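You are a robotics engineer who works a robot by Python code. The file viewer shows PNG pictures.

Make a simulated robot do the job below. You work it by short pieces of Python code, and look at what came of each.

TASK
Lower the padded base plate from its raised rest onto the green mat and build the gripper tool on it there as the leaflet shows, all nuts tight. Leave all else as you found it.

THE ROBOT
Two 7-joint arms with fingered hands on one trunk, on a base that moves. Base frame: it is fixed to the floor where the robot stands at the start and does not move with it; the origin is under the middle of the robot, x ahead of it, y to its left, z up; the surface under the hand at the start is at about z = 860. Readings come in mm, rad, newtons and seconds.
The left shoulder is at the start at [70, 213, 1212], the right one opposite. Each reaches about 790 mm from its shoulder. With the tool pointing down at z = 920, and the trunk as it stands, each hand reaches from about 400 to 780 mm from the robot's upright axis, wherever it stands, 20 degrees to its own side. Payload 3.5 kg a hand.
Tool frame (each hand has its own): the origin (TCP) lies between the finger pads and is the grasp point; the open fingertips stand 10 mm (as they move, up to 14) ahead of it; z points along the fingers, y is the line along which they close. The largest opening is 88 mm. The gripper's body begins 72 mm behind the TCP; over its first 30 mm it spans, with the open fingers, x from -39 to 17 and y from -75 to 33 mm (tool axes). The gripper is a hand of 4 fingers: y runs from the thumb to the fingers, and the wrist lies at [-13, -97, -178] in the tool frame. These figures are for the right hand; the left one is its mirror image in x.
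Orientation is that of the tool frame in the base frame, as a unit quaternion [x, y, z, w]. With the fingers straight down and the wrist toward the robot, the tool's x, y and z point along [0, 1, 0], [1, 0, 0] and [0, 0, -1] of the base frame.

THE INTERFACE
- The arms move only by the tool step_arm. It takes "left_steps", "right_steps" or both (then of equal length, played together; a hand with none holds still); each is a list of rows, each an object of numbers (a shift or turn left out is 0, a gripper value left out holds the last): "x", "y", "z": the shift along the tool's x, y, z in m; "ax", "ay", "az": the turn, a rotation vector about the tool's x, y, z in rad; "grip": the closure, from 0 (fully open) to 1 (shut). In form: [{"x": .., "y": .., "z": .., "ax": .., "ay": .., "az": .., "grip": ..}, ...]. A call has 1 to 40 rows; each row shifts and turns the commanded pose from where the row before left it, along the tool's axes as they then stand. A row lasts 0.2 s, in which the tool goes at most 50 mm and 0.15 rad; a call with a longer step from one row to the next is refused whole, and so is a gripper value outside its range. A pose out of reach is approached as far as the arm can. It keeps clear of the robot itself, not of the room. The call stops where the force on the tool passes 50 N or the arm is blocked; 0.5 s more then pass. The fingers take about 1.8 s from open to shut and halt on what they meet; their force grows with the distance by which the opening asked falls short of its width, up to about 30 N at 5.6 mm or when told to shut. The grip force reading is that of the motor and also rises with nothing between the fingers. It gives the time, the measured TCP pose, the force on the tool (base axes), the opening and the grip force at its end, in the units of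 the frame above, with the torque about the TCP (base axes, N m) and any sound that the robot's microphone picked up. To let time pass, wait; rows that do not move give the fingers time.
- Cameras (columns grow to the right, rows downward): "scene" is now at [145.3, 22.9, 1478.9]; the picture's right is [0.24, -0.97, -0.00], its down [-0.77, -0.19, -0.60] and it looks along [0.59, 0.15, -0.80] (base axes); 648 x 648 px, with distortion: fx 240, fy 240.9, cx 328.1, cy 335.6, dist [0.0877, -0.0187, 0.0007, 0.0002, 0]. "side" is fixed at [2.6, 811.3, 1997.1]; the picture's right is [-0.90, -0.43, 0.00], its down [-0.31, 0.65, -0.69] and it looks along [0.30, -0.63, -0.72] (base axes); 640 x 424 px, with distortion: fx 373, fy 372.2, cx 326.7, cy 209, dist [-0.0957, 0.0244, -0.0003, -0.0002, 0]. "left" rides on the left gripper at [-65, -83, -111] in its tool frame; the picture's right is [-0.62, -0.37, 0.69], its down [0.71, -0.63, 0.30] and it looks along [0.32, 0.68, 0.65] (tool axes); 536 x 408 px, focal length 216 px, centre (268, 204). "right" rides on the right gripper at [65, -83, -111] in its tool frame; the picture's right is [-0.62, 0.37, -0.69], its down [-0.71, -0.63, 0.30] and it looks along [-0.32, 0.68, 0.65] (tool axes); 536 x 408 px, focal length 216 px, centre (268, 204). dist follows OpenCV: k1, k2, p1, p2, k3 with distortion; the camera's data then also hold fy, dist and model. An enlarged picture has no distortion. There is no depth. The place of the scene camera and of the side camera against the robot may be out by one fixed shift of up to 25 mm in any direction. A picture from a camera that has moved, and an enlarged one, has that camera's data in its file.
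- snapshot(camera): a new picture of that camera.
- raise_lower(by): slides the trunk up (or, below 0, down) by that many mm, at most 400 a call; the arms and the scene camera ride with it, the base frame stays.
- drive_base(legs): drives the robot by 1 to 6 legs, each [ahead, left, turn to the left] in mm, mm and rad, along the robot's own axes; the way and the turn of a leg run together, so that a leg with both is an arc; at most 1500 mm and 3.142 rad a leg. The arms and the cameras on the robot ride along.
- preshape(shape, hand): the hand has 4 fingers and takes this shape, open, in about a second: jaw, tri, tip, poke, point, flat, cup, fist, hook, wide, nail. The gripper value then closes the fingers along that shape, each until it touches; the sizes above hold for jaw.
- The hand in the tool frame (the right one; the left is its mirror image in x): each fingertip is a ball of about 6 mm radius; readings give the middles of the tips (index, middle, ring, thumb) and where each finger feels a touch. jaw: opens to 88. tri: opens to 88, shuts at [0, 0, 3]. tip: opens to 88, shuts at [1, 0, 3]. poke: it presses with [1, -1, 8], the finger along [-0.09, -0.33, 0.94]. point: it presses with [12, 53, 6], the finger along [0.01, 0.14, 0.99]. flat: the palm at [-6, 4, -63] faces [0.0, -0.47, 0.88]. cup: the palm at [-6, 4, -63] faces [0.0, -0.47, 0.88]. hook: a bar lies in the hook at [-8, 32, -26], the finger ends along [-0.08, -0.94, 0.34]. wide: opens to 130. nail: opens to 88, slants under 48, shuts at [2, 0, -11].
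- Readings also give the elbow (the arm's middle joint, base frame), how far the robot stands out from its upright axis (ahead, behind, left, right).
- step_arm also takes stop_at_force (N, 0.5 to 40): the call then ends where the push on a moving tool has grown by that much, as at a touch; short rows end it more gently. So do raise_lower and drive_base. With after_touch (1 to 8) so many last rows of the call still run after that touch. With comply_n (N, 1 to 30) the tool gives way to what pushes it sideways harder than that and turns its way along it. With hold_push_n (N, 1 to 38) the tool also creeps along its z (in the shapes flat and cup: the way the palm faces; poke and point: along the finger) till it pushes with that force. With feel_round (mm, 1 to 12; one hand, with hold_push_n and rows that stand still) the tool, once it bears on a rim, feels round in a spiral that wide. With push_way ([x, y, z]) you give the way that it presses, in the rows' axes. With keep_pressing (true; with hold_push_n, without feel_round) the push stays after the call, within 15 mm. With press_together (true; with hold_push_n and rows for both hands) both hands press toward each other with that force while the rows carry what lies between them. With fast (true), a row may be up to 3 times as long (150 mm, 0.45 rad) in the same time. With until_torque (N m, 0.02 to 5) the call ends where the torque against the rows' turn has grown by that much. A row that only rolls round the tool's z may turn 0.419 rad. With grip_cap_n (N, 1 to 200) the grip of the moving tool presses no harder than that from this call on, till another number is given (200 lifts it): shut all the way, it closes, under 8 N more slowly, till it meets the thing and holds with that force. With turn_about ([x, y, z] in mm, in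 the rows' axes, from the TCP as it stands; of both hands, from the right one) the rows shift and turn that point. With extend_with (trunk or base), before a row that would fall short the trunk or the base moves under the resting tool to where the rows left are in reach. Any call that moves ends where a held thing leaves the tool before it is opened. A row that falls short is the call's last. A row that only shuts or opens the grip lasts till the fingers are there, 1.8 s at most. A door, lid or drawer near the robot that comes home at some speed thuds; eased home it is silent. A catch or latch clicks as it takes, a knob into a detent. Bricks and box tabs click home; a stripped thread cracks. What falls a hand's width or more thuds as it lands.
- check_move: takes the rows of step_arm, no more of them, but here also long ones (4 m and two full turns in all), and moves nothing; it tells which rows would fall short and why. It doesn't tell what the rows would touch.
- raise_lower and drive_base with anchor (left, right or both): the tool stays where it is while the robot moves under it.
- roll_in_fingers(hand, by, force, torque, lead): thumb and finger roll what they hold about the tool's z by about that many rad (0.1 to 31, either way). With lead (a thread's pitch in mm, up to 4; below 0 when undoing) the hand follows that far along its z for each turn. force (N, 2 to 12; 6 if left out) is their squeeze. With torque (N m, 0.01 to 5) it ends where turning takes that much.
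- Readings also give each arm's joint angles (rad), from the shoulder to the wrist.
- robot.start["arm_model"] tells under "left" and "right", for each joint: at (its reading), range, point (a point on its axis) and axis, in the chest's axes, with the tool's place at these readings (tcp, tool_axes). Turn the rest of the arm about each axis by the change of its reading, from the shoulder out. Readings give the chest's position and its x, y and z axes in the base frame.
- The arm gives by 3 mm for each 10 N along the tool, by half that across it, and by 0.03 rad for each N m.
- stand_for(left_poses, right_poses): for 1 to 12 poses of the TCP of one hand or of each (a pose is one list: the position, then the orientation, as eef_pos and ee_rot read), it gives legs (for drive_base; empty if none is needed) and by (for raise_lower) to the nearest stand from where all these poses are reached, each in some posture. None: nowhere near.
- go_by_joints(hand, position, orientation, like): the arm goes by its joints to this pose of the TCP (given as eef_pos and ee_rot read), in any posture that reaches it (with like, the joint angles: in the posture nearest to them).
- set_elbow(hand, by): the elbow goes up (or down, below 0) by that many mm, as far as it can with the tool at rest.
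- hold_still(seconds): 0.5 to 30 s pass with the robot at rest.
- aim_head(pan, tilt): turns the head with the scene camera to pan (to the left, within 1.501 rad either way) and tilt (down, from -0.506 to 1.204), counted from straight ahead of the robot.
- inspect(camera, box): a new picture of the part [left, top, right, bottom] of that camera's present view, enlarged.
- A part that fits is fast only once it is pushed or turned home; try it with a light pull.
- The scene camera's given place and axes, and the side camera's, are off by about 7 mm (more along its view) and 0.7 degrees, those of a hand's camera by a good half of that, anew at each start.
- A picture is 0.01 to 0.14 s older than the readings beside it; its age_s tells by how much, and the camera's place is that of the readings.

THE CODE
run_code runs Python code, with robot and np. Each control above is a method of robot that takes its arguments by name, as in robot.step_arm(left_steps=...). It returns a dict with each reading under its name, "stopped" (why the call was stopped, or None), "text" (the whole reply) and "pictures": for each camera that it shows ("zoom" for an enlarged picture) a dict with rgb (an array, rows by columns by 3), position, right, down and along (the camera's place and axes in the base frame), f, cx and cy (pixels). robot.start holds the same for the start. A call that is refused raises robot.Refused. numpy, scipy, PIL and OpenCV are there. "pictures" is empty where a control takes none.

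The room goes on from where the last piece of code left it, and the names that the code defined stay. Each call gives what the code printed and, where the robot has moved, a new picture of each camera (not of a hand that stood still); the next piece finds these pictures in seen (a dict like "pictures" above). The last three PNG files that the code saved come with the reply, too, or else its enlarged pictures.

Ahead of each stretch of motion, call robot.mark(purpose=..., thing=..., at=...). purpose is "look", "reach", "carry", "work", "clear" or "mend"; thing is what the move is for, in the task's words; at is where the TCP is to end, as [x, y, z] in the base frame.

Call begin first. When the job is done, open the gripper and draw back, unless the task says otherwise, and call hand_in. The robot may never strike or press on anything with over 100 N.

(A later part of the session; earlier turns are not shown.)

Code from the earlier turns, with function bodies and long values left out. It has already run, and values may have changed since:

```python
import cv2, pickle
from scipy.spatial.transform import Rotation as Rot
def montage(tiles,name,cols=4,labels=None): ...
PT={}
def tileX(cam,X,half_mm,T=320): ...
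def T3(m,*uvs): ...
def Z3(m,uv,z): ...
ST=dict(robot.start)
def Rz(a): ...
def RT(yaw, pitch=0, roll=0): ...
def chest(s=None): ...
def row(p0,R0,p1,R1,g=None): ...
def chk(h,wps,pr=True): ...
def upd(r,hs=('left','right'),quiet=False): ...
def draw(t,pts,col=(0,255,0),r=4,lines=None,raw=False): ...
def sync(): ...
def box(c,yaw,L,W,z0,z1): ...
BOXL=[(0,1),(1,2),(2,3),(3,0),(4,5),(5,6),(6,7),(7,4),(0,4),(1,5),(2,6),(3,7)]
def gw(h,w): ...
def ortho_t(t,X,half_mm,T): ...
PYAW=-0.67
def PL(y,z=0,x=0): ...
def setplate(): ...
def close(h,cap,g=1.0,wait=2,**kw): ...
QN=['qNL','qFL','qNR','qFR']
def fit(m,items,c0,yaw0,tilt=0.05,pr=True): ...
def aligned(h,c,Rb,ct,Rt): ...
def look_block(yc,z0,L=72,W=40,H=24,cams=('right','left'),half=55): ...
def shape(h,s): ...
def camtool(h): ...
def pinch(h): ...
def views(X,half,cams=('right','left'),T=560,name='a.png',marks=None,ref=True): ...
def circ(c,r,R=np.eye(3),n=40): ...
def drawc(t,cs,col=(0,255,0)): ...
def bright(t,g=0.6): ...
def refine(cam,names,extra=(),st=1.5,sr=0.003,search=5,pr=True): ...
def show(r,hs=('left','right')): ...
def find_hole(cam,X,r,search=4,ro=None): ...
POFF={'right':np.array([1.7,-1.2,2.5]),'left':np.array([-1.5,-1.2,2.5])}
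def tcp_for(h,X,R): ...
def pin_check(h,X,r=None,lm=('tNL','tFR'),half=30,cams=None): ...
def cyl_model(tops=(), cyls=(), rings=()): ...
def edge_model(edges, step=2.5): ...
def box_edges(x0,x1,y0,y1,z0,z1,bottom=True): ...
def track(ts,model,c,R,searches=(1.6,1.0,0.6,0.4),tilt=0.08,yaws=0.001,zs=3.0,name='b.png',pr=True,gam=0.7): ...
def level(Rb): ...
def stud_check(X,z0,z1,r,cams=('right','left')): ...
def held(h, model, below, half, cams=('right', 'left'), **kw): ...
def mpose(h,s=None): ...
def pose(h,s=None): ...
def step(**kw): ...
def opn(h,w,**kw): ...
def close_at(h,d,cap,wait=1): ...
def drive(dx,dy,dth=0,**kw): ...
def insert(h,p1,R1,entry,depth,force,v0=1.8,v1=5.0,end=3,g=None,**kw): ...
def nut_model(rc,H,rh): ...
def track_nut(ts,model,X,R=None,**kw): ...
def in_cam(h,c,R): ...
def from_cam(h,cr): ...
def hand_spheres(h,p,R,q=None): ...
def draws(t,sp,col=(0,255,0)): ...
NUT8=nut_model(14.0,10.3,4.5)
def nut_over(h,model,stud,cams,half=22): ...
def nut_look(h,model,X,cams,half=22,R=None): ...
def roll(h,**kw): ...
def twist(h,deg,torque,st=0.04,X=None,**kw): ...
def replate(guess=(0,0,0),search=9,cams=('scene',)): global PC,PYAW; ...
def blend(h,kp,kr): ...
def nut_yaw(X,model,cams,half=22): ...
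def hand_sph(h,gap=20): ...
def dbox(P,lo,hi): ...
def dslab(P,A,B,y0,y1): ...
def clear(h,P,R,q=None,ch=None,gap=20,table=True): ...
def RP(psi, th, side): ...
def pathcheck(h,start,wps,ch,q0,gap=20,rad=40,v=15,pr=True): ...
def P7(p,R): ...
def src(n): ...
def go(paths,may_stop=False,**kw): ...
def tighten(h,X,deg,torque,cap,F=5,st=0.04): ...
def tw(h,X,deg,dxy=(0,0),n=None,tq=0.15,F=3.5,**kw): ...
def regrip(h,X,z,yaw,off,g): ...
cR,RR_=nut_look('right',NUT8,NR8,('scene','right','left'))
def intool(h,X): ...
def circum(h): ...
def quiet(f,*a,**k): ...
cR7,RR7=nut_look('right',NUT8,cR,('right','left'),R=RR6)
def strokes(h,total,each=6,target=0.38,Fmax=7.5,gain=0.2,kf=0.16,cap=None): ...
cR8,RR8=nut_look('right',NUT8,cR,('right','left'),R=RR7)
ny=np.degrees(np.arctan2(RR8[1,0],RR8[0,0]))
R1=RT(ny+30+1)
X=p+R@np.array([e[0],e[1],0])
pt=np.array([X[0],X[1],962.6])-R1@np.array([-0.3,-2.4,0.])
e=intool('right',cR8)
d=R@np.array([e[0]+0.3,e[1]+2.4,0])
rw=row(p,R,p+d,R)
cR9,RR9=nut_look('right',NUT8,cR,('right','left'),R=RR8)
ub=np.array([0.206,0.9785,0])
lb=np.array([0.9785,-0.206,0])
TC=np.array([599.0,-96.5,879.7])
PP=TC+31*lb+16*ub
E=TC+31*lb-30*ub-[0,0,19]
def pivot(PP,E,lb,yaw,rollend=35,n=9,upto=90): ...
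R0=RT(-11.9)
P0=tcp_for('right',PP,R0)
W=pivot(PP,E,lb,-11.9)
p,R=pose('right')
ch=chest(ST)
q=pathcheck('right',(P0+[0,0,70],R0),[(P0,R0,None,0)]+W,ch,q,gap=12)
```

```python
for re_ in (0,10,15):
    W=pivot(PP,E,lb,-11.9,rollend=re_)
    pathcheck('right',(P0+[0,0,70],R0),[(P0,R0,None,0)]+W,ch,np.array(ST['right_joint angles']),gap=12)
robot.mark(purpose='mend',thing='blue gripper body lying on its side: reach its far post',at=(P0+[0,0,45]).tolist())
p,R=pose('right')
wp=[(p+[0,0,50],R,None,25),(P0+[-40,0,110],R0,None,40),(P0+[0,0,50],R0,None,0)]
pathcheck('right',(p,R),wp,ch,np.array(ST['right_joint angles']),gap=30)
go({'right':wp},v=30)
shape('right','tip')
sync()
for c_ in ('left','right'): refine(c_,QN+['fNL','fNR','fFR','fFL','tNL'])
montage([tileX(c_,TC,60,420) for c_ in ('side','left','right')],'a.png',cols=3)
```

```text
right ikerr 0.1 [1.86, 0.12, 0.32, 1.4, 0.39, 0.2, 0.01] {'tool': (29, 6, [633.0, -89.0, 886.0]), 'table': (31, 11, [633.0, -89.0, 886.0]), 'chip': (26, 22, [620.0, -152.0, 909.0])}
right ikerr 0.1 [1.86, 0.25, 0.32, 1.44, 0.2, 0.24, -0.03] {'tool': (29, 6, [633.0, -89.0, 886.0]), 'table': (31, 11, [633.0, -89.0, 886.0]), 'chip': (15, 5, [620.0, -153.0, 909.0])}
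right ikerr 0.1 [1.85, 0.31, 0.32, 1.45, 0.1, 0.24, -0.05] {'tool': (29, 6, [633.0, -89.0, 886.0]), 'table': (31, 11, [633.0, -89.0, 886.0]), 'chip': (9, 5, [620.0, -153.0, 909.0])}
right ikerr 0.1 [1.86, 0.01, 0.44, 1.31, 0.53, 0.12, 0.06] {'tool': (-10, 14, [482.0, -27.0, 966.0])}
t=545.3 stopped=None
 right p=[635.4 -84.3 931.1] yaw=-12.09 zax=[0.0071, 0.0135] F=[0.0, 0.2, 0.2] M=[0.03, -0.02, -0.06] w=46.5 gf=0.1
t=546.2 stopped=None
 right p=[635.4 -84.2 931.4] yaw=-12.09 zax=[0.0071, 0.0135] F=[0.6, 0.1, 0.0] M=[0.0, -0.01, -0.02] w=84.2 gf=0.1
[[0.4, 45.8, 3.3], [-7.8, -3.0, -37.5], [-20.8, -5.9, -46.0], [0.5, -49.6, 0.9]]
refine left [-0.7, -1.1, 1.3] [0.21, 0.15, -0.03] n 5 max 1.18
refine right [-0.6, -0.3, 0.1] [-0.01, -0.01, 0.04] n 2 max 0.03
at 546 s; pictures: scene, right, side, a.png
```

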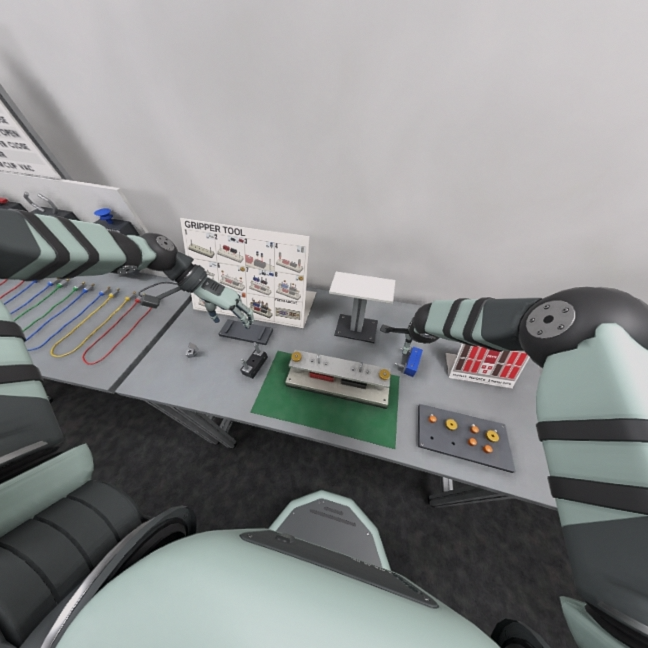

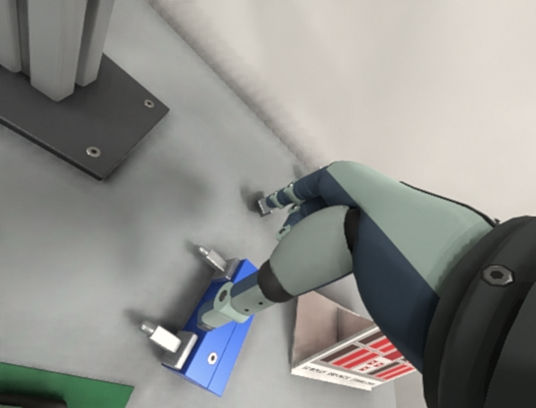

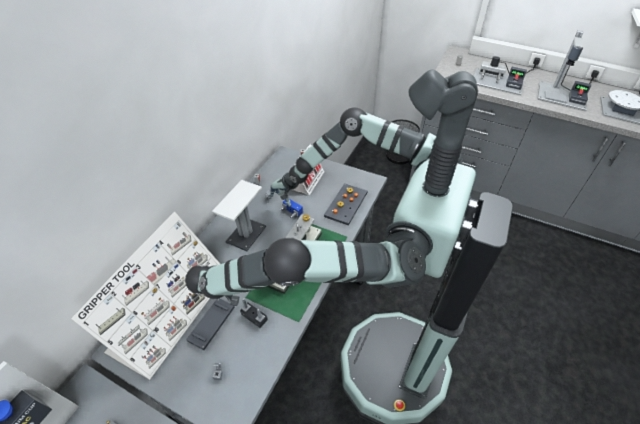

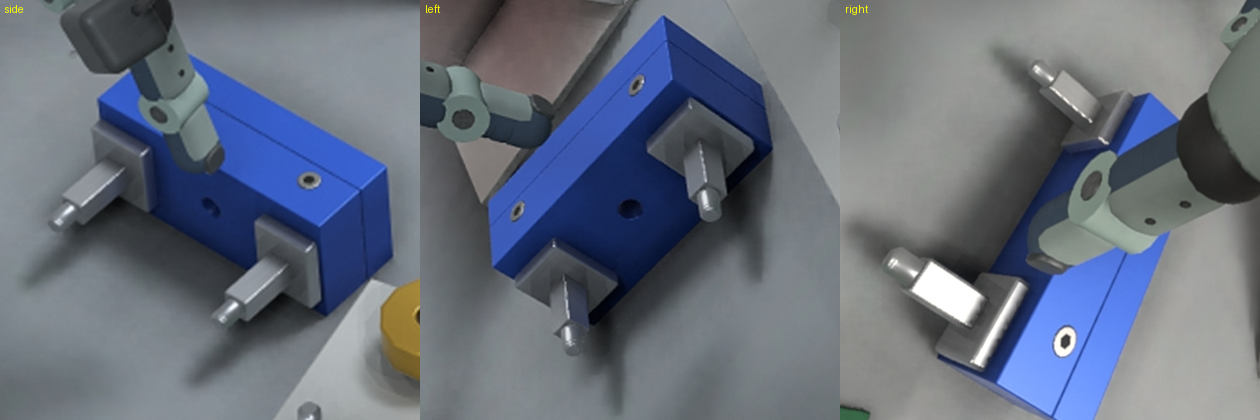

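```python
Rb0=np.array([[0,0,1.],lb,ub]).T
print(np.linalg.det(Rb0))
BODY=edge_model(box_edges(-19,19,-42,42,-30,0),step=4)
ts=[tileX(c_,TC-10*ub,55,420) for c_ in ('side','left','right')]
cb,Rb=track(ts[1:],BODY,TC,Rb0,searches=(2.5,1.6,1.0,0.6),tilt=0.005,yaws=0.05,zs=0.5)
print(Rb.round(3))
NP=cb+Rb@np.array([0,-31,18.])
montage([tileX(c_,NP,20,560) for c_ in ('left','right')],'a.png',cols=2)
```

```text
0.9998982500000001
track c [599.3, -98.56, 878.5] axis [0.2095, 0.9778] yaw 161.85 inl 162 / 178 med 0.08
[[-0.    0.98  0.21]
 [ 0.   -0.21  0.98]
 [ 1.    0.   -0.  ]]
at 546 s; pictures: b.png, a.png
```

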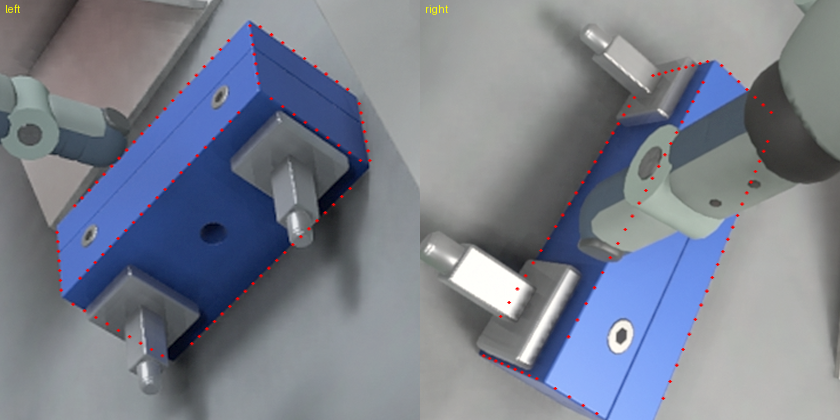

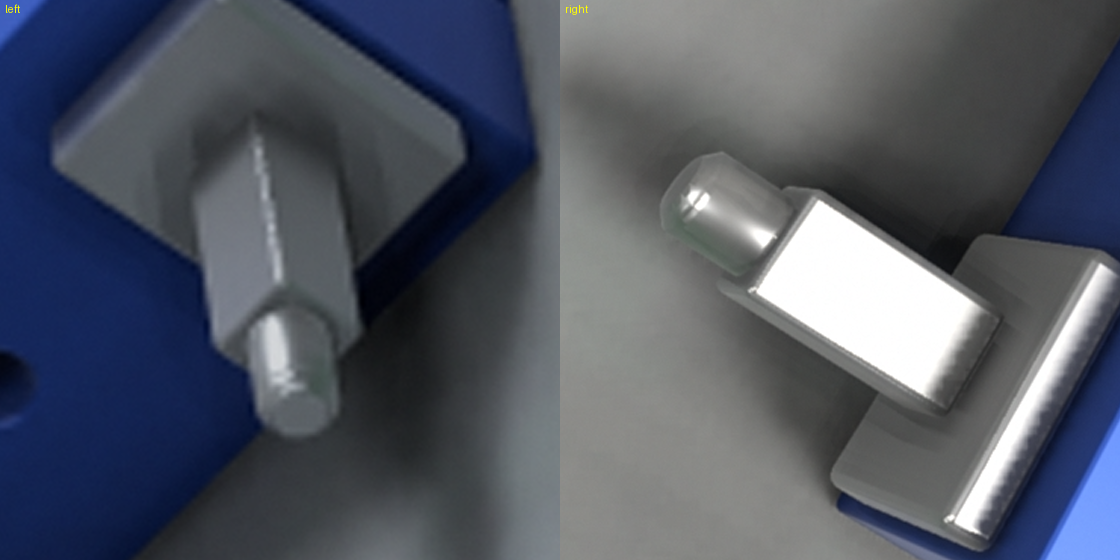

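```python
tR=tileX('right',TC-10*ub,60,560)
cb1,Rb1=track([tR],BODY,np.array([cb[0],cb[1],879.7]),Rb,searches=(2.0,1.2,0.6),tilt=0.002,yaws=0.05,zs=0.1)
for n,uv in [('end far',(819,195)),('end near',(752,291)),('base far',(1002,315)),('base near',(948,409))]:
    print(n,Rb1.T@(Z3('a.png',uv,879.7+4)-cb1))
for n,uv in [('slider near up',(948,520)),('slider far up',(1100,250)),('sl near up base',(985,550))]:
    print(n,Rb1.T@(Z3('a.png',uv,879.7+14)-cb1))
print('tip',Rb1.T@(Z3('a.png',(682,190),879.7)-cb1))
def body_model(H=24,posts=True):
    E=box_edges(-19,19,-42,42,-30,0)
    if posts:
        for s in (-1,1): E+=box_edges(-4,4,s*31-4,s*31+4,4.5,H,bottom=False)
    return edge_model(E,step=3)
cb2,Rb2=track([tR,ts[1],ts[0]][:1],body_model(),cb1,Rb1,searches=(1.2,0.6),tilt=0.002,yaws=0.05,zs=0.1)
```

```text
track c [599.16, -98.72, 878.2] axis [0.2096, 0.9777] yaw 28.03 inl 65 / 75 med 0.07
end far [  5.49 -27.77  25.5 ]
end near [  5.48 -34.92  25.54]
base far [  5.47 -27.65   6.66]
base near [  5.46 -34.58   6.54]
slider near up [ 15.46 -40.86   6.54]
slider far up [ 15.48 -21.96   6.66]
sl near up base [ 15.45 -41.21   2.7 ]
tip [  1.5  -31.69  33.5 ]
track c [599.25, -98.54, 878.53] axis [0.2119, 0.9772] yaw 26.89 inl 118 / 147 med 0.10
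at 546 s; pictures: b.png
```

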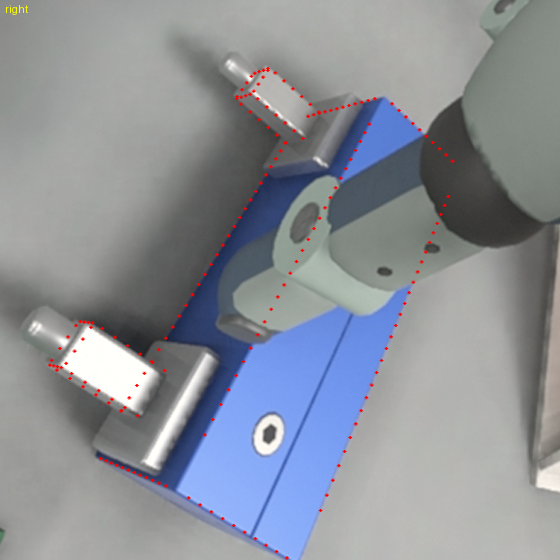

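```python
cb,Rb=cb2,Rb2
lb=Rb[:,1].copy(); ub=Rb[:,2].copy(); byaw=np.degrees(np.arctan2(lb[1],lb[0])); print(byaw)
PP=cb+Rb@np.array([0,31,17.]); print(PP,pinch('right'),mpose('right')[0]+mpose('right')[1]@POFF['right'])
p,R=pose('right'); bias=pinch('right')-(p+R@POFF['right']); print('bias',bias)
R0=RT(byaw); P0=tcp_for('right',PP-bias,R0)
robot.mark(purpose='mend',thing='blue gripper body: pinch its far post',at=P0.tolist())
go({'right':[(P0+[0,0,18],R0,gw('right',34),6),(P0+[0,0,0.5],R0,gw('right',24),0)]},v=10)
sync()
for c_ in ('right',): refine(c_,QN+['fNL','fNR','fFR','fFL','tNL'])
tR=tileX('right',cb+Rb@np.array([0,0,0.]),55,560)
cb3,Rb3=track([tR],body_model(24.5),cb,Rb,searches=(2,1.2,0.6),tilt=0.002,yaws=0.02,zs=0.5)
PP3=cb3+Rb3@np.array([0,31,17.]); print('post in tool',intool('right',PP3),ST['right_fingertips'])
montage([draw(tileX(c_,PP3,25,420),[PP3,pinch('right')],(255,0,0)) for c_ in ('side','left','right')],'a.png',cols=3)
```

```text
-12.233907385956044
[633.15 -88.5  878.46] [634.64 -83.53 929.51] [634.81 -82.7  928.72]
bias [-0.17 -0.72  1.1 ]
t=548.5 stopped=None
 right p=[634.1 -89.1 879.6] yaw=-12.18 zax=[-0.0016, -0.0013] F=[0.4, -0.1, 0.3] M=[0.01, -0.02, -0.01] w=22.5 gf=0.0
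refine right [-0.4, -0.2, 0.2] [-0.0, -0.01, -0.01] n 2 max 0.02
track c [599.87, -98.96, 878.21] axis [0.1936, 0.981] yaw 148.30 inl 114 / 130 med 0.09
post in tool [ 1.88 -0.85  2.49] [[1.3, 9.1, 0.7], [-6.7, -2.5, -41.2], [-21.6, -5.5, -47.8], [1.4, -13.2, 0.9]]
at 549 s; pictures: scene, right, side, b.png, a.png
```

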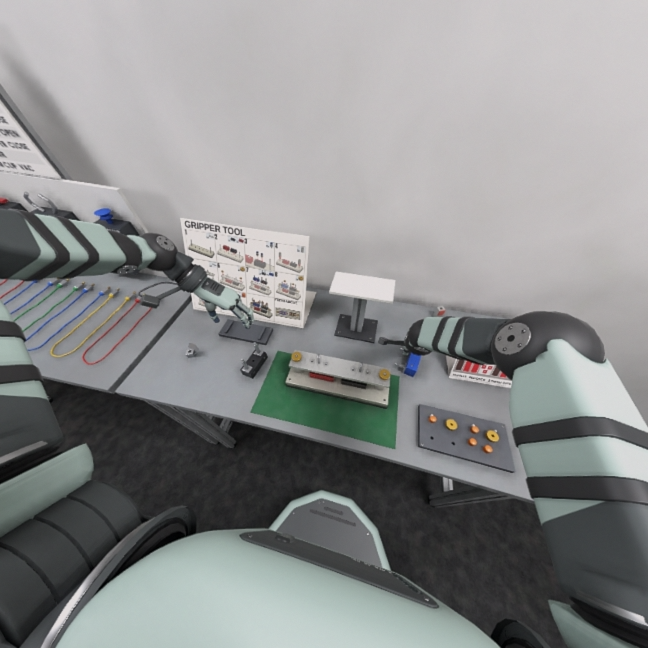

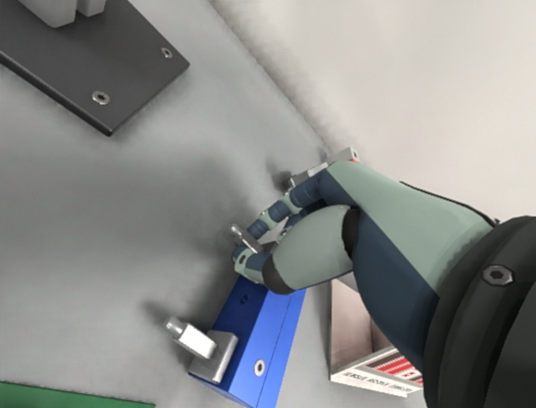

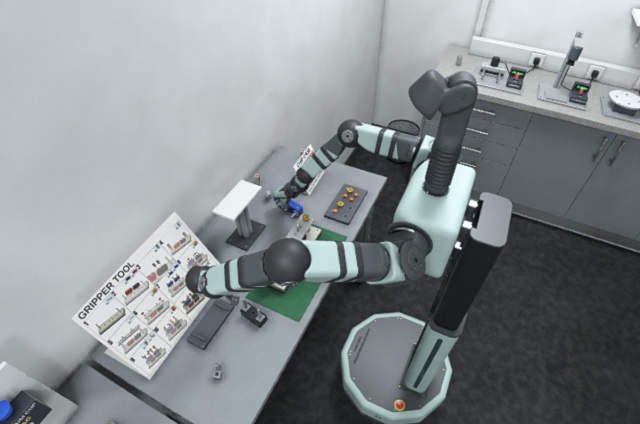

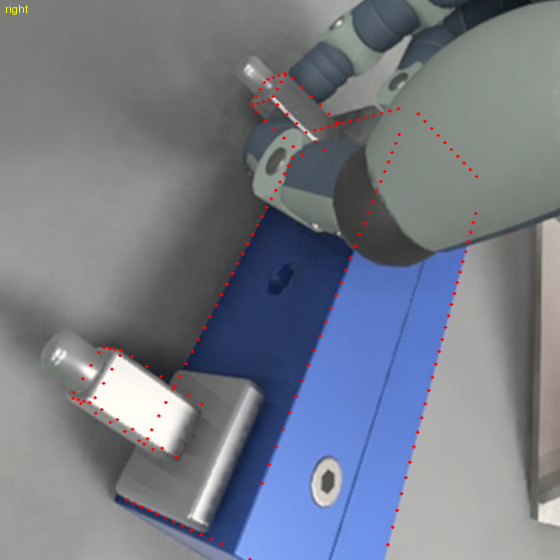

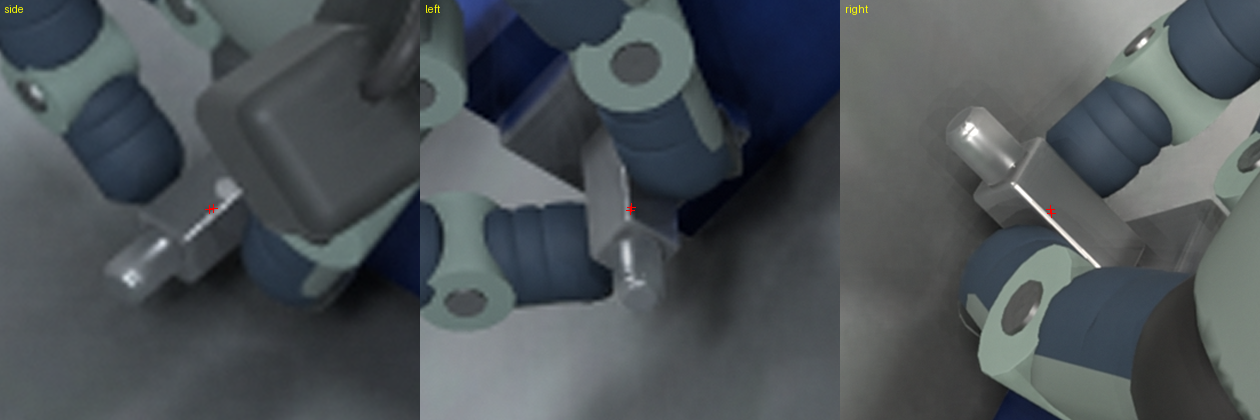

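```python
close_at('right',(0,0,-0.6),7,wait=2)
print(ST['right_fingertips'])
p,R=pose('right'); PPr=p+R@POFF['right']
E=PPr-(17+30)*ub-np.array([0,0,19.])
W=pivot(PPr,E,lb,byaw,rollend=10,n=18)
robot.mark(purpose='mend',thing='stand the blue gripper body upright',at=W[-1][0].tolist())
go({'right':W[:10]},v=5,acc=2)
sync()
D=Rot.from_rotvec(lb*np.radians(50)).as_matrix(); Ec=cb3+Rb3@np.array([-19,0,-30.]); cg=Ec+D@(cb3-Ec)
montage([draw(tileX(c_,cg,60,420),cg+(box((0,0),0,84,38,-30,0))@(D@Rb3).T,lines=BOXL) for c_ in ('side','left','right')],'a.png',cols=3)
```

```text
t=550.8 stopped=None
 right p=[634.2 -89.  879.5] yaw=-12.18 zax=[-0.0016, -0.0013] F=[-0.8, 0.8, 0.0] M=[-0.01, -0.03, -0.02] w=3.6 gf=7.5
  [right_mean force] [-0.53, -0.05, 0.44]
  [right_touch] [[0.5, 3.7, 3.2], None, None, [-0.1, -3.4, 2.9]]
[[0.9, 6.3, 2.7], [-7.4, -3.2, -46.8], [-21.1, -6.3, -52.8], [-0.2, -8.8, 3.2]]
t=553.8 stopped=None
 right p=[ 627.4 -121.8  910.5] yaw=-12.28 zax=[0.0259, 0.0952] F=[0.5, 0.3, 0.7] M=[0.03, -0.05, 0.01] w=3.3 gf=6.8
  [right_touch] [[0.6, 4.6, 4.3], None, None, [0.0, -4.1, 1.9]]
at 554 s; pictures: scene, right, side, a.png
```

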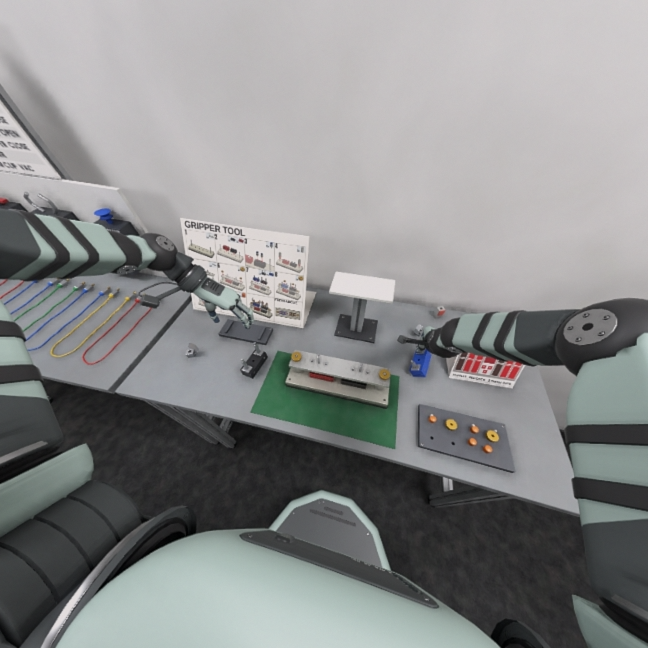

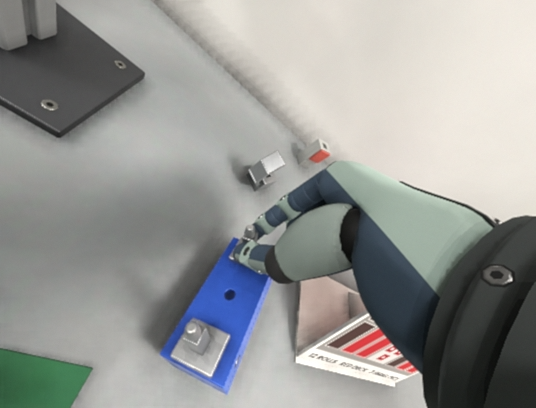

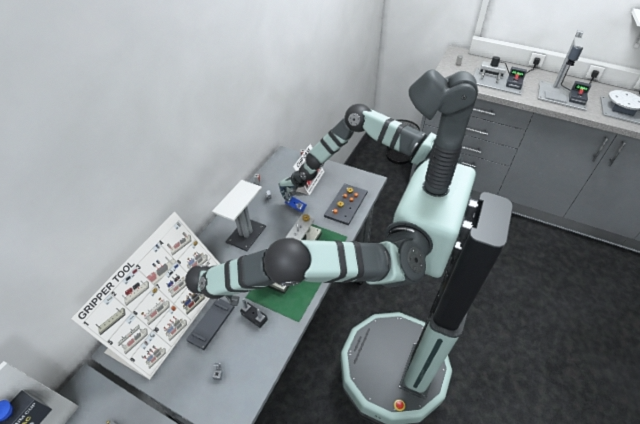

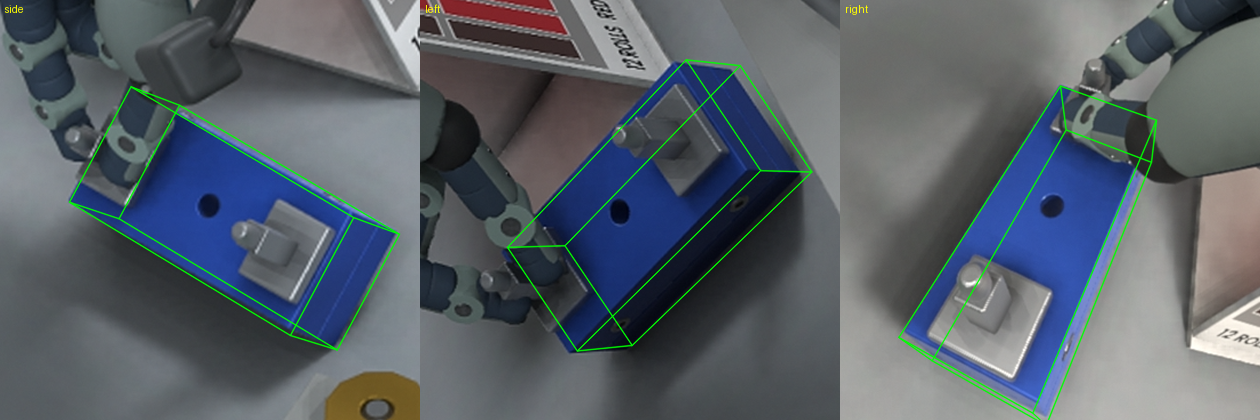

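```python
go({'right':W[10:]},v=5,acc=2,stop_at_force=5)
sync()
for c_ in ('right',): refine(c_,QN+['fNL','fNR','fFR','fFL','tNL'])
D=Rot.from_rotvec(lb*np.radians(90)).as_matrix(); cg=Ec+D@(cb3-Ec)
ts=[tileX(c_,cg,60,420) for c_ in ('side','left','right')]
cb4,Rb4=track(ts[1:],body_model(24.5),cg,D@Rb3,searches=(2.5,1.6,1.0,0.6),tilt=0.05,yaws=0.05,zs=2)
```

```text
t=556.2 stopped=None
 right p=[ 619.3 -152.8  908.2] yaw=-12.41 zax=[0.0413, 0.1713] F=[0.3, 1.3, 1.9] M=[0.0, 0.03, 0.01] w=3.3 gf=6.8
  [right_touch] [[0.9, 4.1, 3.9], None, None, [0.8, -3.9, 1.9]]
refine right [-1.9, 0.9, 1.0] [0.06, 0.01, 0.01] n 2 max 0.05
track c [589.01, -146.5, 890.05] axis [0.0012, 0.002] yaw -101.74 inl 235 / 304 med 0.15
at 556 s; pictures: scene, right, side, b.png
```

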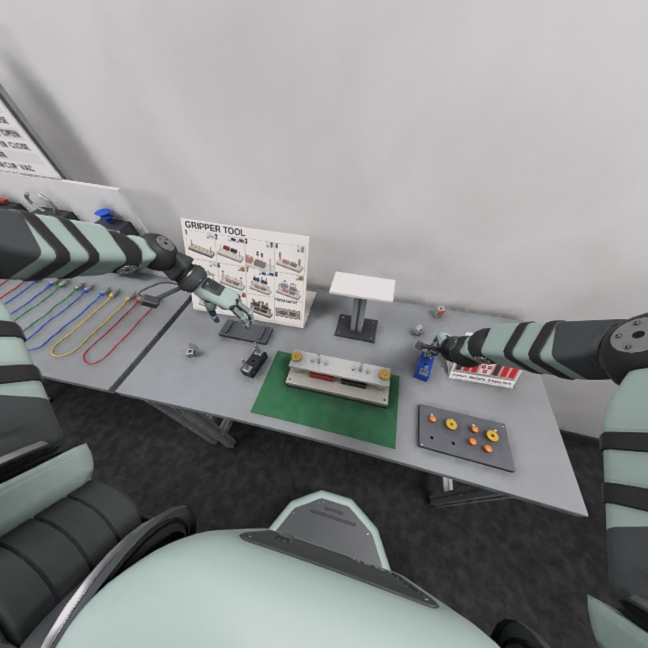

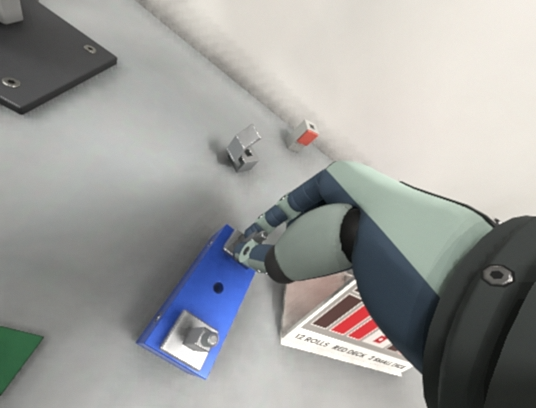

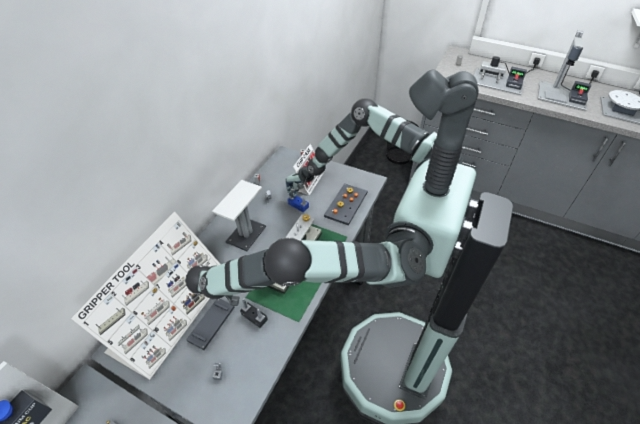

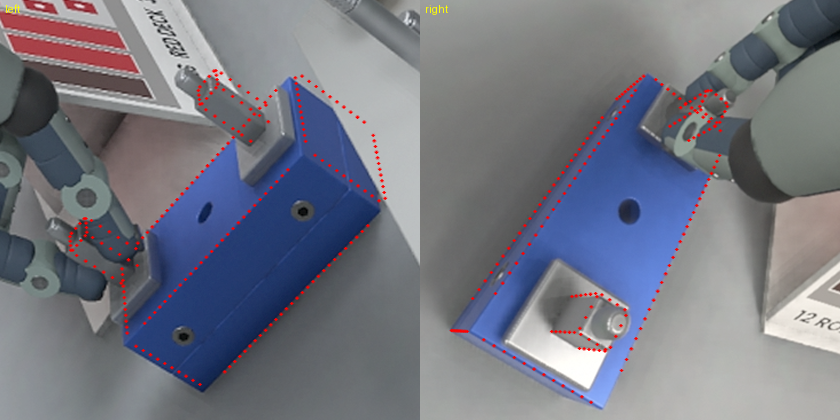

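```python
cb4,Rb4=track(ts[2:],body_model(24.5),cb4,level(Rb4),searches=(1.6,1.0,0.6),tilt=0.002,yaws=0.05,zs=0.5)
byaw=np.degrees(np.arctan2(Rb4[1,0],Rb4[0,0]))+180; print(byaw)
Rg=RT(byaw); Pg=cb4-Rg@np.array([-5,-1.5,0])-[0,0,9.5]
print(Pg)
opn('right',32); blend('right',0.5,0.3)
p,R=pose('right'); ch=chest(ST)
wp=[(p-R[:,2]*35,R,gw('right',40),15),(Pg+[0,0,80],Rg,gw('right',60),0)]
q=pathcheck('right',(p,R),wp+[(Pg,Rg,None,0)],ch,np.array(ST['right_joint angles']),gap=35)
tgt=PL(58,60+30-9.5)+np.array([2,5,0])
print(chk('right',wp+[(Pg,Rg),(Pg+[0,0,150],RT(60)),(tgt+[0,-60,70],RT(10)),(tgt+[0,0,45],RT(0)),(tgt,RT(0))],pr=False)['text'])
robot.mark(purpose='reach',thing='blue gripper body',at=Pg.tolist())
go({'right':wp},v=25,w=0.14)
shape('right','jaw')
```

```text
track c [588.99, -146.56, 889.9] axis [0.0007, -0.0012] yaw -101.73 inl 137 / 173 med 0.08
78.2722049470827
[ 584.4  -144.08  880.4 ]
right ikerr 0.1 [1.57, 0.29, 0.16, 0.84, -0.64, -0.68, -1.23] {'chip': (11, 22, [618.0, -157.0, 929.0]), 'chipfoot': (34, 14, [584.0, -144.0, 880.0]), 'table': (26, 11, [584.0, -144.0, 880.0])}
every row is in reach
right fingertips at the last pose, as now bent (base frame): [[507.0, 164.0, 966.0], [482.0, 157.0, 1010.0], [479.0, 143.0, 1017.0], [462.0, 164.0, 967.0]]
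t=561.4 stopped=None
 right p=[ 584.9 -143.9  959.7] yaw=78.29 zax=[-0.004, 0.0004] F=[-0.6, 0.6, -0.2] M=[0.02, 0.0, -0.03] w=61.4 gf=0.2
t=562.3 stopped=None
 right p=[ 585.2 -144.2  960.1] yaw=78.18 zax=[-0.0058, 0.0026] F=[-0.4, -0.6, 0.0] M=[0.03, 0.01, 0.03] w=78.8 gf=0.2
[[5.2, 48.8, 2.4], [-8.8, 43.9, 4.9], [-23.6, 43.4, 1.5], [0.2, -49.8, 0.6]]
at 563 s; pictures: scene, right, side, b.png
```

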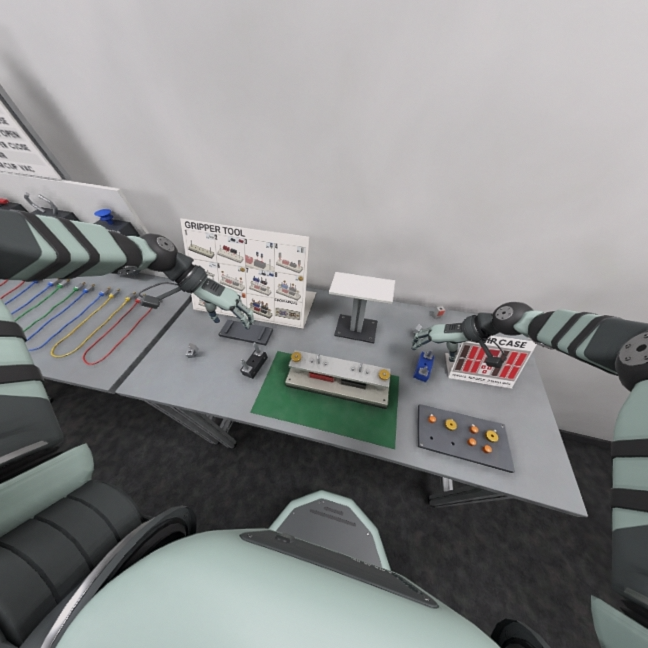

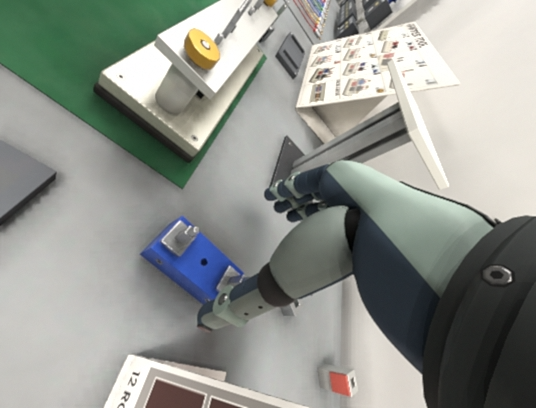

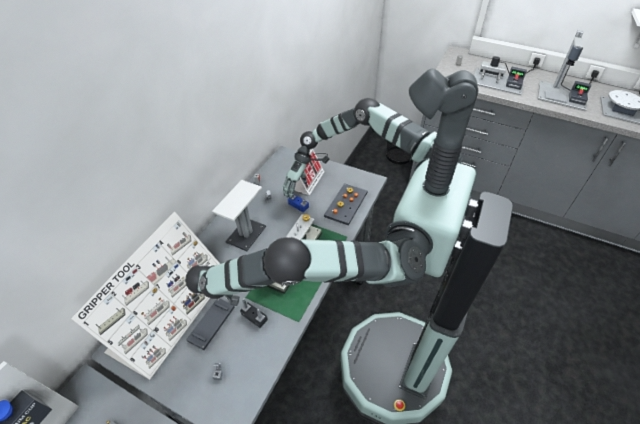

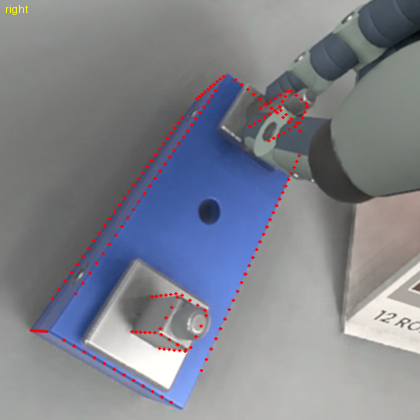

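```python
sync()
for c_ in ('scene','left','right'): refine(c_,QN+['fNL','fNR','fFR','fFL','tNL'])
ts=[tileX(c_,cb4-[0,0,5],60,420) for c_ in ('scene','left','right')]
cb5,Rb5=track(ts,body_model(24.5),cb4,Rb4,searches=(2.0,1.2,0.6),tilt=0.002,yaws=0.05,zs=1,name='c.png')
S6={}
out=[]
for y in (58,-58):
    X=PL(y,60)
    tt=[tileX(c_,X+[0,0,20],32,420) for c_ in ('scene','left','right')]
    S6[y],_=track(tt,cyl_model(cyls=[(3,38,3.0)]),X,np.eye(3),tilt=0.004,zs=0.01,searches=(1.2,0.6,0.4),name='b.png' if y>0 else 'a.png'); print(X)
PINS={}
for y in (78,38,-38,-78):
    X=PL(y,60)
    tt=[tileX(c_,X+[0,0,4],12,300) for c_ in ('scene','left','right')]
    PINS[y],_=track(tt,cyl_model(cyls=[(0.5,6.5,3.0)]),X,np.eye(3),tilt=0.001,zs=0.01,searches=(1.2,0.6,0.4),name='d.png'); print(X)
```

```text
refine scene [-1.2, -1.9, -1.4] [0.11, -0.12, 0.08] n 7 max 1.02
refine left [-0.0, -0.8, 1.9] [0.22, 0.07, -0.14] n 5 max 1.07
refine right [-1.9, -3.5, 0.1] [-0.03, -0.04, -0.21] n 3 max 0.07
track c [588.73, -146.3, 889.9] axis [0.0054, 0.0016] yaw -102.44 inl 373 / 513 med 0.19
track c [482.44, 158.85, 950.0] axis [-0.0006, 0.0026] yaw 0.00 inl 49 / 52 med 0.15
[481.84 159.17 950.  ]
track c [482.64, 42.75, 950.0] axis [0.0194, 0.0039] yaw -0.00 inl 60 / 73 med 0.13
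[482.16  43.17 950.  ]
track c [482.27, 178.99, 950.0] axis [-0.0, -0.0] yaw 0.00 inl 20 / 21 med 0.08
[481.78 179.17 950.  ]
track c [482.5, 138.94, 950.0] axis [0.0, 0.0] yaw -0.00 inl 18 / 19 med 0.05
[481.9  139.17 950.  ]
track c [483.09, 62.95, 950.0] axis [-0.0, -0.0] yaw -0.00 inl 14 / 16 med 0.07
[482.11  63.17 950.  ]
track c [482.67, 22.99, 950.0] axis [-0.0, 0.0] yaw -0.00 inl 16 / 16 med 0.06
[482.22  23.17 950.  ]
at 598 s; pictures: b.png, a.png, d.png
```

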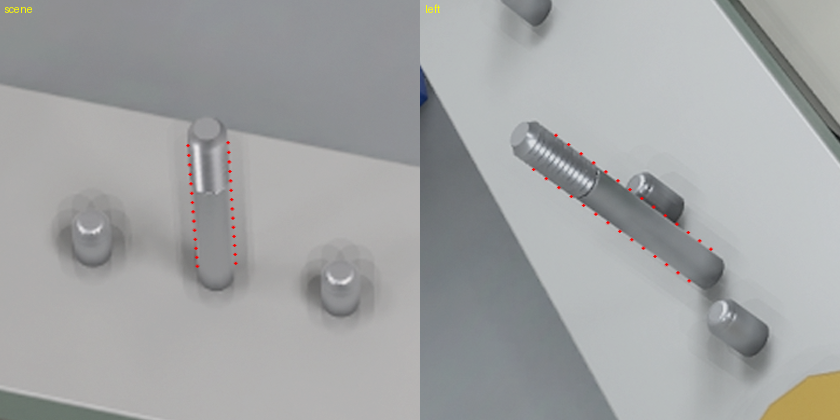

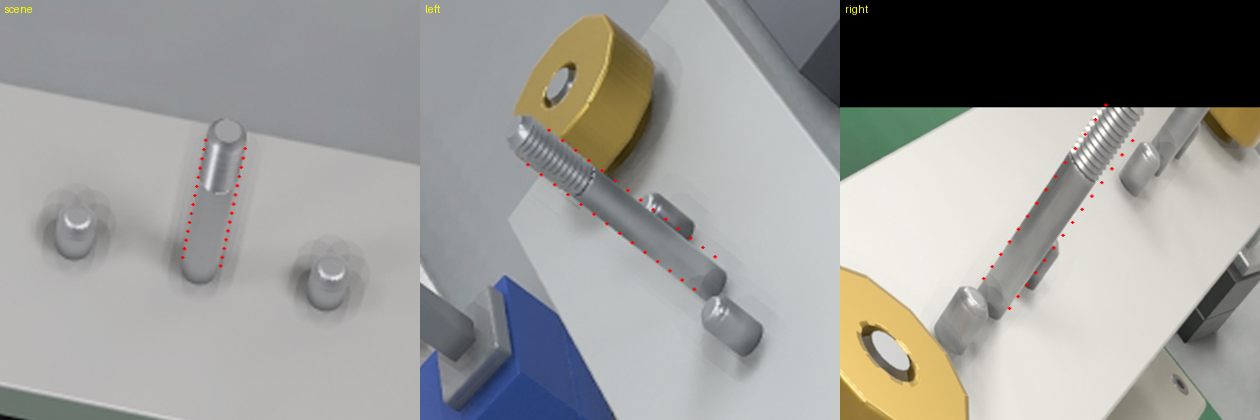

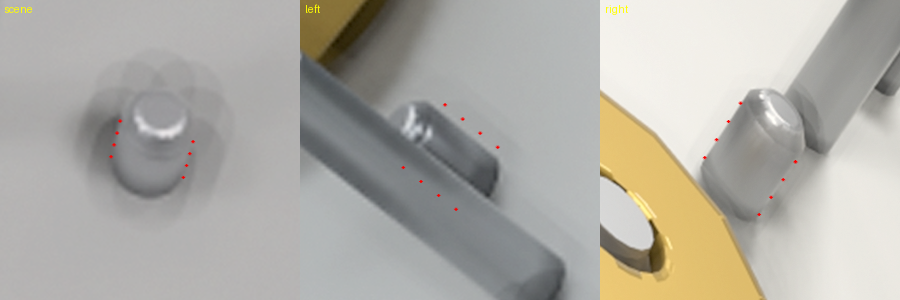

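```python
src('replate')
t0=robot.snapshot(camera='scene'); print(t0.keys(), t0.get('time'))
print({k:np.round(v,1).tolist() for k,v in PT.items()})
print(QN)
```

```text
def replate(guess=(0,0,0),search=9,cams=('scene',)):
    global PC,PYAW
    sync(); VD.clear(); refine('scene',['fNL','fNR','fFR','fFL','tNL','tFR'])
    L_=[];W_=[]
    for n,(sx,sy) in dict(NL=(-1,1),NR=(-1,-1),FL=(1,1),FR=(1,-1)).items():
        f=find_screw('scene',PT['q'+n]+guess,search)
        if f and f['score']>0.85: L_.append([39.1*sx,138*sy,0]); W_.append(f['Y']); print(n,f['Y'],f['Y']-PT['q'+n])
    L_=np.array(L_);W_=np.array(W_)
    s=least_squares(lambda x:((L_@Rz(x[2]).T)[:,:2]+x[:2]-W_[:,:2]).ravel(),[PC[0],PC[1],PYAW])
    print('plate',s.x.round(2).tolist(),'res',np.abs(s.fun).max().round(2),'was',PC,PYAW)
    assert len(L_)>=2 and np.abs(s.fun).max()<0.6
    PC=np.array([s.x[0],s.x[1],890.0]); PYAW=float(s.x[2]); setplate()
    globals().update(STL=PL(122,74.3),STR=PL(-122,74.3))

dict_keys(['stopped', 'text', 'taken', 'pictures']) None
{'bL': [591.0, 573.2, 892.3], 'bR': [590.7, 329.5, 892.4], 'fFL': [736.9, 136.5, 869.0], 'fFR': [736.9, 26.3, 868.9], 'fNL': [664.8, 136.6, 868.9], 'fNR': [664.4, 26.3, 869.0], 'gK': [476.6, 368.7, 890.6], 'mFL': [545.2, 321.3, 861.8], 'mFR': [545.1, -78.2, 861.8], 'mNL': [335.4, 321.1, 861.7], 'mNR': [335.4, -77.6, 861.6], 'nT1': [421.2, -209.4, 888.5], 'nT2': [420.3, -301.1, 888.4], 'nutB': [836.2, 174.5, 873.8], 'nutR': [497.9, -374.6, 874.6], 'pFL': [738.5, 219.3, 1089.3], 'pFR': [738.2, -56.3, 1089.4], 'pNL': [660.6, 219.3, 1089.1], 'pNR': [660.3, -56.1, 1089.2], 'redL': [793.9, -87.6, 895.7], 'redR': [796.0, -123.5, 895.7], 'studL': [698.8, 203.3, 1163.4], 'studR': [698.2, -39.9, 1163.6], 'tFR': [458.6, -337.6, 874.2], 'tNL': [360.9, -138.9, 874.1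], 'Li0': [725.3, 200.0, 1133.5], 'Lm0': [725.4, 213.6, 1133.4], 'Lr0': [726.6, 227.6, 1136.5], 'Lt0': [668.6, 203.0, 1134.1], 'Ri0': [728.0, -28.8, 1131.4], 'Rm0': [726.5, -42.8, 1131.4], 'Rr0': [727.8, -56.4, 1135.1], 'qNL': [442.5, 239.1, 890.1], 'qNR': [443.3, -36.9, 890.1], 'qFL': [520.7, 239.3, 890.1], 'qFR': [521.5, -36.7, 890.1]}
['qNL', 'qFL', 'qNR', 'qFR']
at 600 s; pictures: none, as the robot has not moved
```

```python
replate()
for c_ in ('scene','left','right'): refine(c_,QN+['fNL','fNR','fFR','fFL','tNL'])
ts=[tileX(c_,cb4-[0,0,5],60,420) for c_ in ('scene','left','right')]
cb5,Rb5=track(ts,body_model(24.5),cb4,Rb4,searches=(2.0,1.2,0.6),tilt=0.002,yaws=0.05,zs=1,name='c.png')
def BARM(ys=(58,-58)):
    def f(c,R,q):
        P=[];T=[]
        for y in ys:
            for dy,(z0,z1,r) in ((0,(3,26,2.7)),(0,(30,38,3.0)),(20,(0.5,6.5,3.0)),(-20,(0.5,6.5,3.0))):
                o=np.array([0,y+dy,0.]); a,b=cyl_model(cyls=[(z0,z1,r)])(c+R@o,R,q); P.append(a+o);T.append(b)
        return np.vstack(P),np.vstack(T)
    return f
for y in (58,-58):
    X=PL(y,60)
    tt=[tileX(c_,X+[0,0,17],34,420) for c_ in ('scene','left','right')]
    c_,R_=track(tt,BARM((0,)),X,Rz(PYAW),tilt=0.002,zs=0.01,yaws=0.01,searches=(1.2,0.6,0.4),name='b.png' if y>0 else 'a.png'); print(X); S6[y]=c_
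```

```text
refine scene [0.3, 0.2, -0.1] [-0.0, 0.02, 0.0] n 6 max 0.24
NL [442.97 239.61 890.1 ] [0.45 0.55 0.  ]
NR [444.64 -36.39 890.1 ] [1.35 0.55 0.  ]
plate [482.9, 101.84, 0.35] res 0.0 was [482.   101.17 890.  ] 0.16039808114360563
refine scene [0.4, 0.1, -0.0] [0.01, 0.03, 0.0] n 7 max 0.23
refine left [0.9, -0.1, 0.9] [0.12, 0.07, -0.2] n 5 max 0.1
refine right [0.1, -2.0, 0.4] [-0.21, -0.02, -0.02] n 4 max 0.07
track c [589.2, -146.27, 890.04] axis [0.0044, -0.0001] yaw -102.40 inl 477 / 568 med 0.13
track c [482.89, 159.55, 950.0] axis [-0.0007, 0.0001] yaw 0.47 inl 78 / 79 med 0.06
[482.55 159.84 950.  ]
track c [483.66, 43.44, 950.0] axis [-0.0003, 0.0004] yaw 0.57 inl 103 / 117 med 0.07
[483.25  43.85 950.  ]
at 632 s; pictures: c.png, b.png, a.png
```

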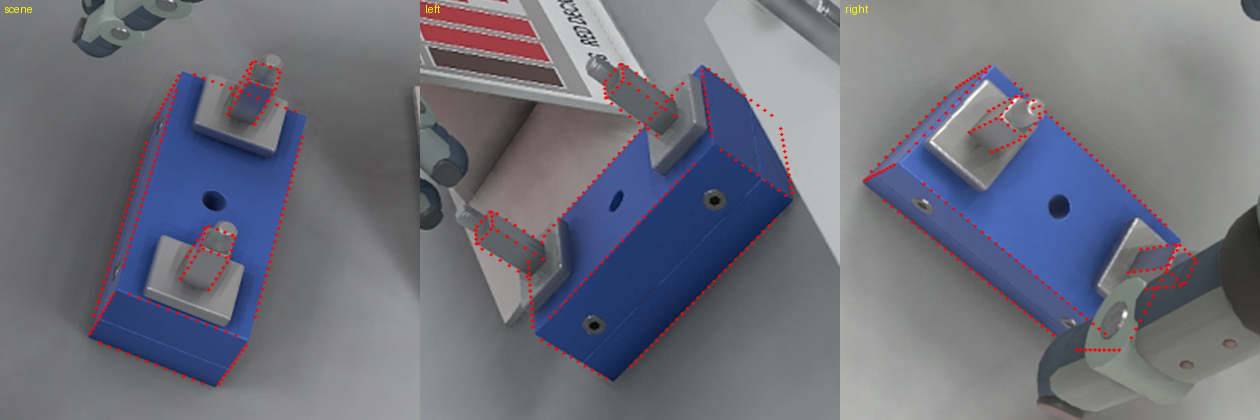

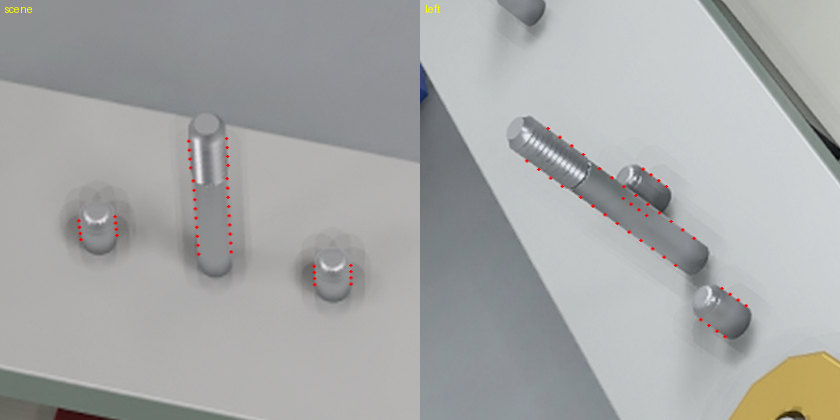

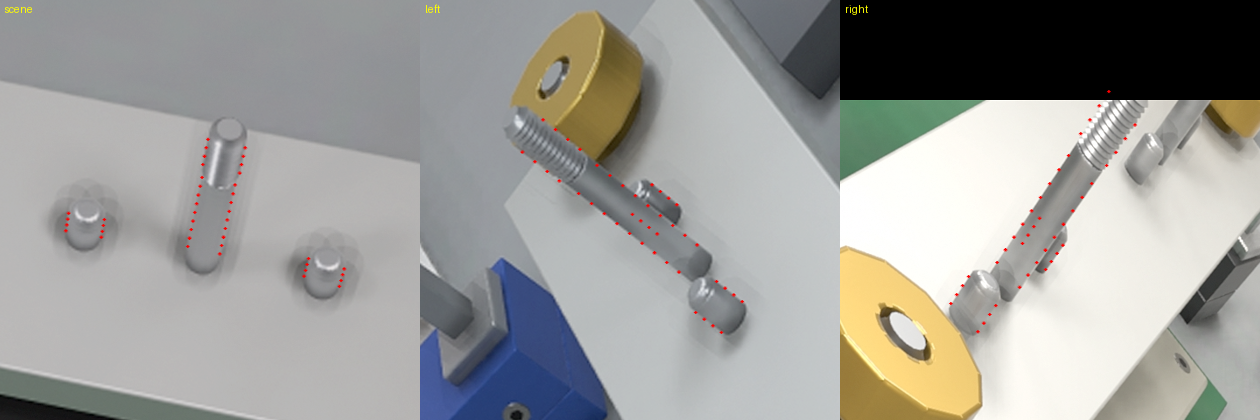

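```python
import time
A={c_:robot.snapshot(camera=c_) for c_ in ('scene','right','left')}
time.sleep(2)
B={c_:robot.snapshot(camera=c_) for c_ in ('scene','right','left')}
ims=[]
for c_ in A:
    a=A[c_]['pictures'][c_];b=B[c_]['pictures'][c_]
    d=cv2.GaussianBlur(a['rgb'].astype('float32')-b['rgb'].astype('float32'),(0,0),1.5); d=np.abs(d).max(2)
    print(c_,A[c_]['taken'],B[c_]['taken'],d.max(),np.unravel_index(d.argmax(),d.shape),np.array(a['position'])-np.array(b['position']))
print(A['scene']['text'])
```

```text
scene   4.5054784 (np.int64(272), np.int64(120)) [0. 0. 0.]
right   12.079839 (np.int64(367), np.int64(175)) [0. 0. 0.]
left   18.753214 (np.int64(0), np.int64(6)) [0. 0. 0.]
taken
at 639 s; pictures: none, as the robot has not moved
```

```python
sync()
pts=[cb5,np.array([595,-100,958.]),np.array([575,-193,958.]),PL(-122,70),PL(122,70)]
A=[tileX('right' if i<3 else 'scene',X,60 if i==0 else 30,400) for i,X in enumerate(pts)]
time.sleep(3); robot.snapshot(camera='scene'); time.sleep(3)
B=[tileX('right' if i<3 else 'scene',X,60 if i==0 else 30,400) for i,X in enumerate(pts)]
out=[]
for a,b in zip(A,B):
    d=cv2.GaussianBlur(a['rgb'].astype('float32')-b['rgb'].astype('float32'),(0,0),1.5); print(np.abs(d).max())
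    out.append(dict(rgb=np.clip(128+6*d,0,255).astype('uint8')))
montage(A[:3]+out[:3],'a.png',cols=3)
```

```text
7.1908054
4.909787
16.924187
2.5317285
3.8315754
at 652 s; pictures: a.png
```

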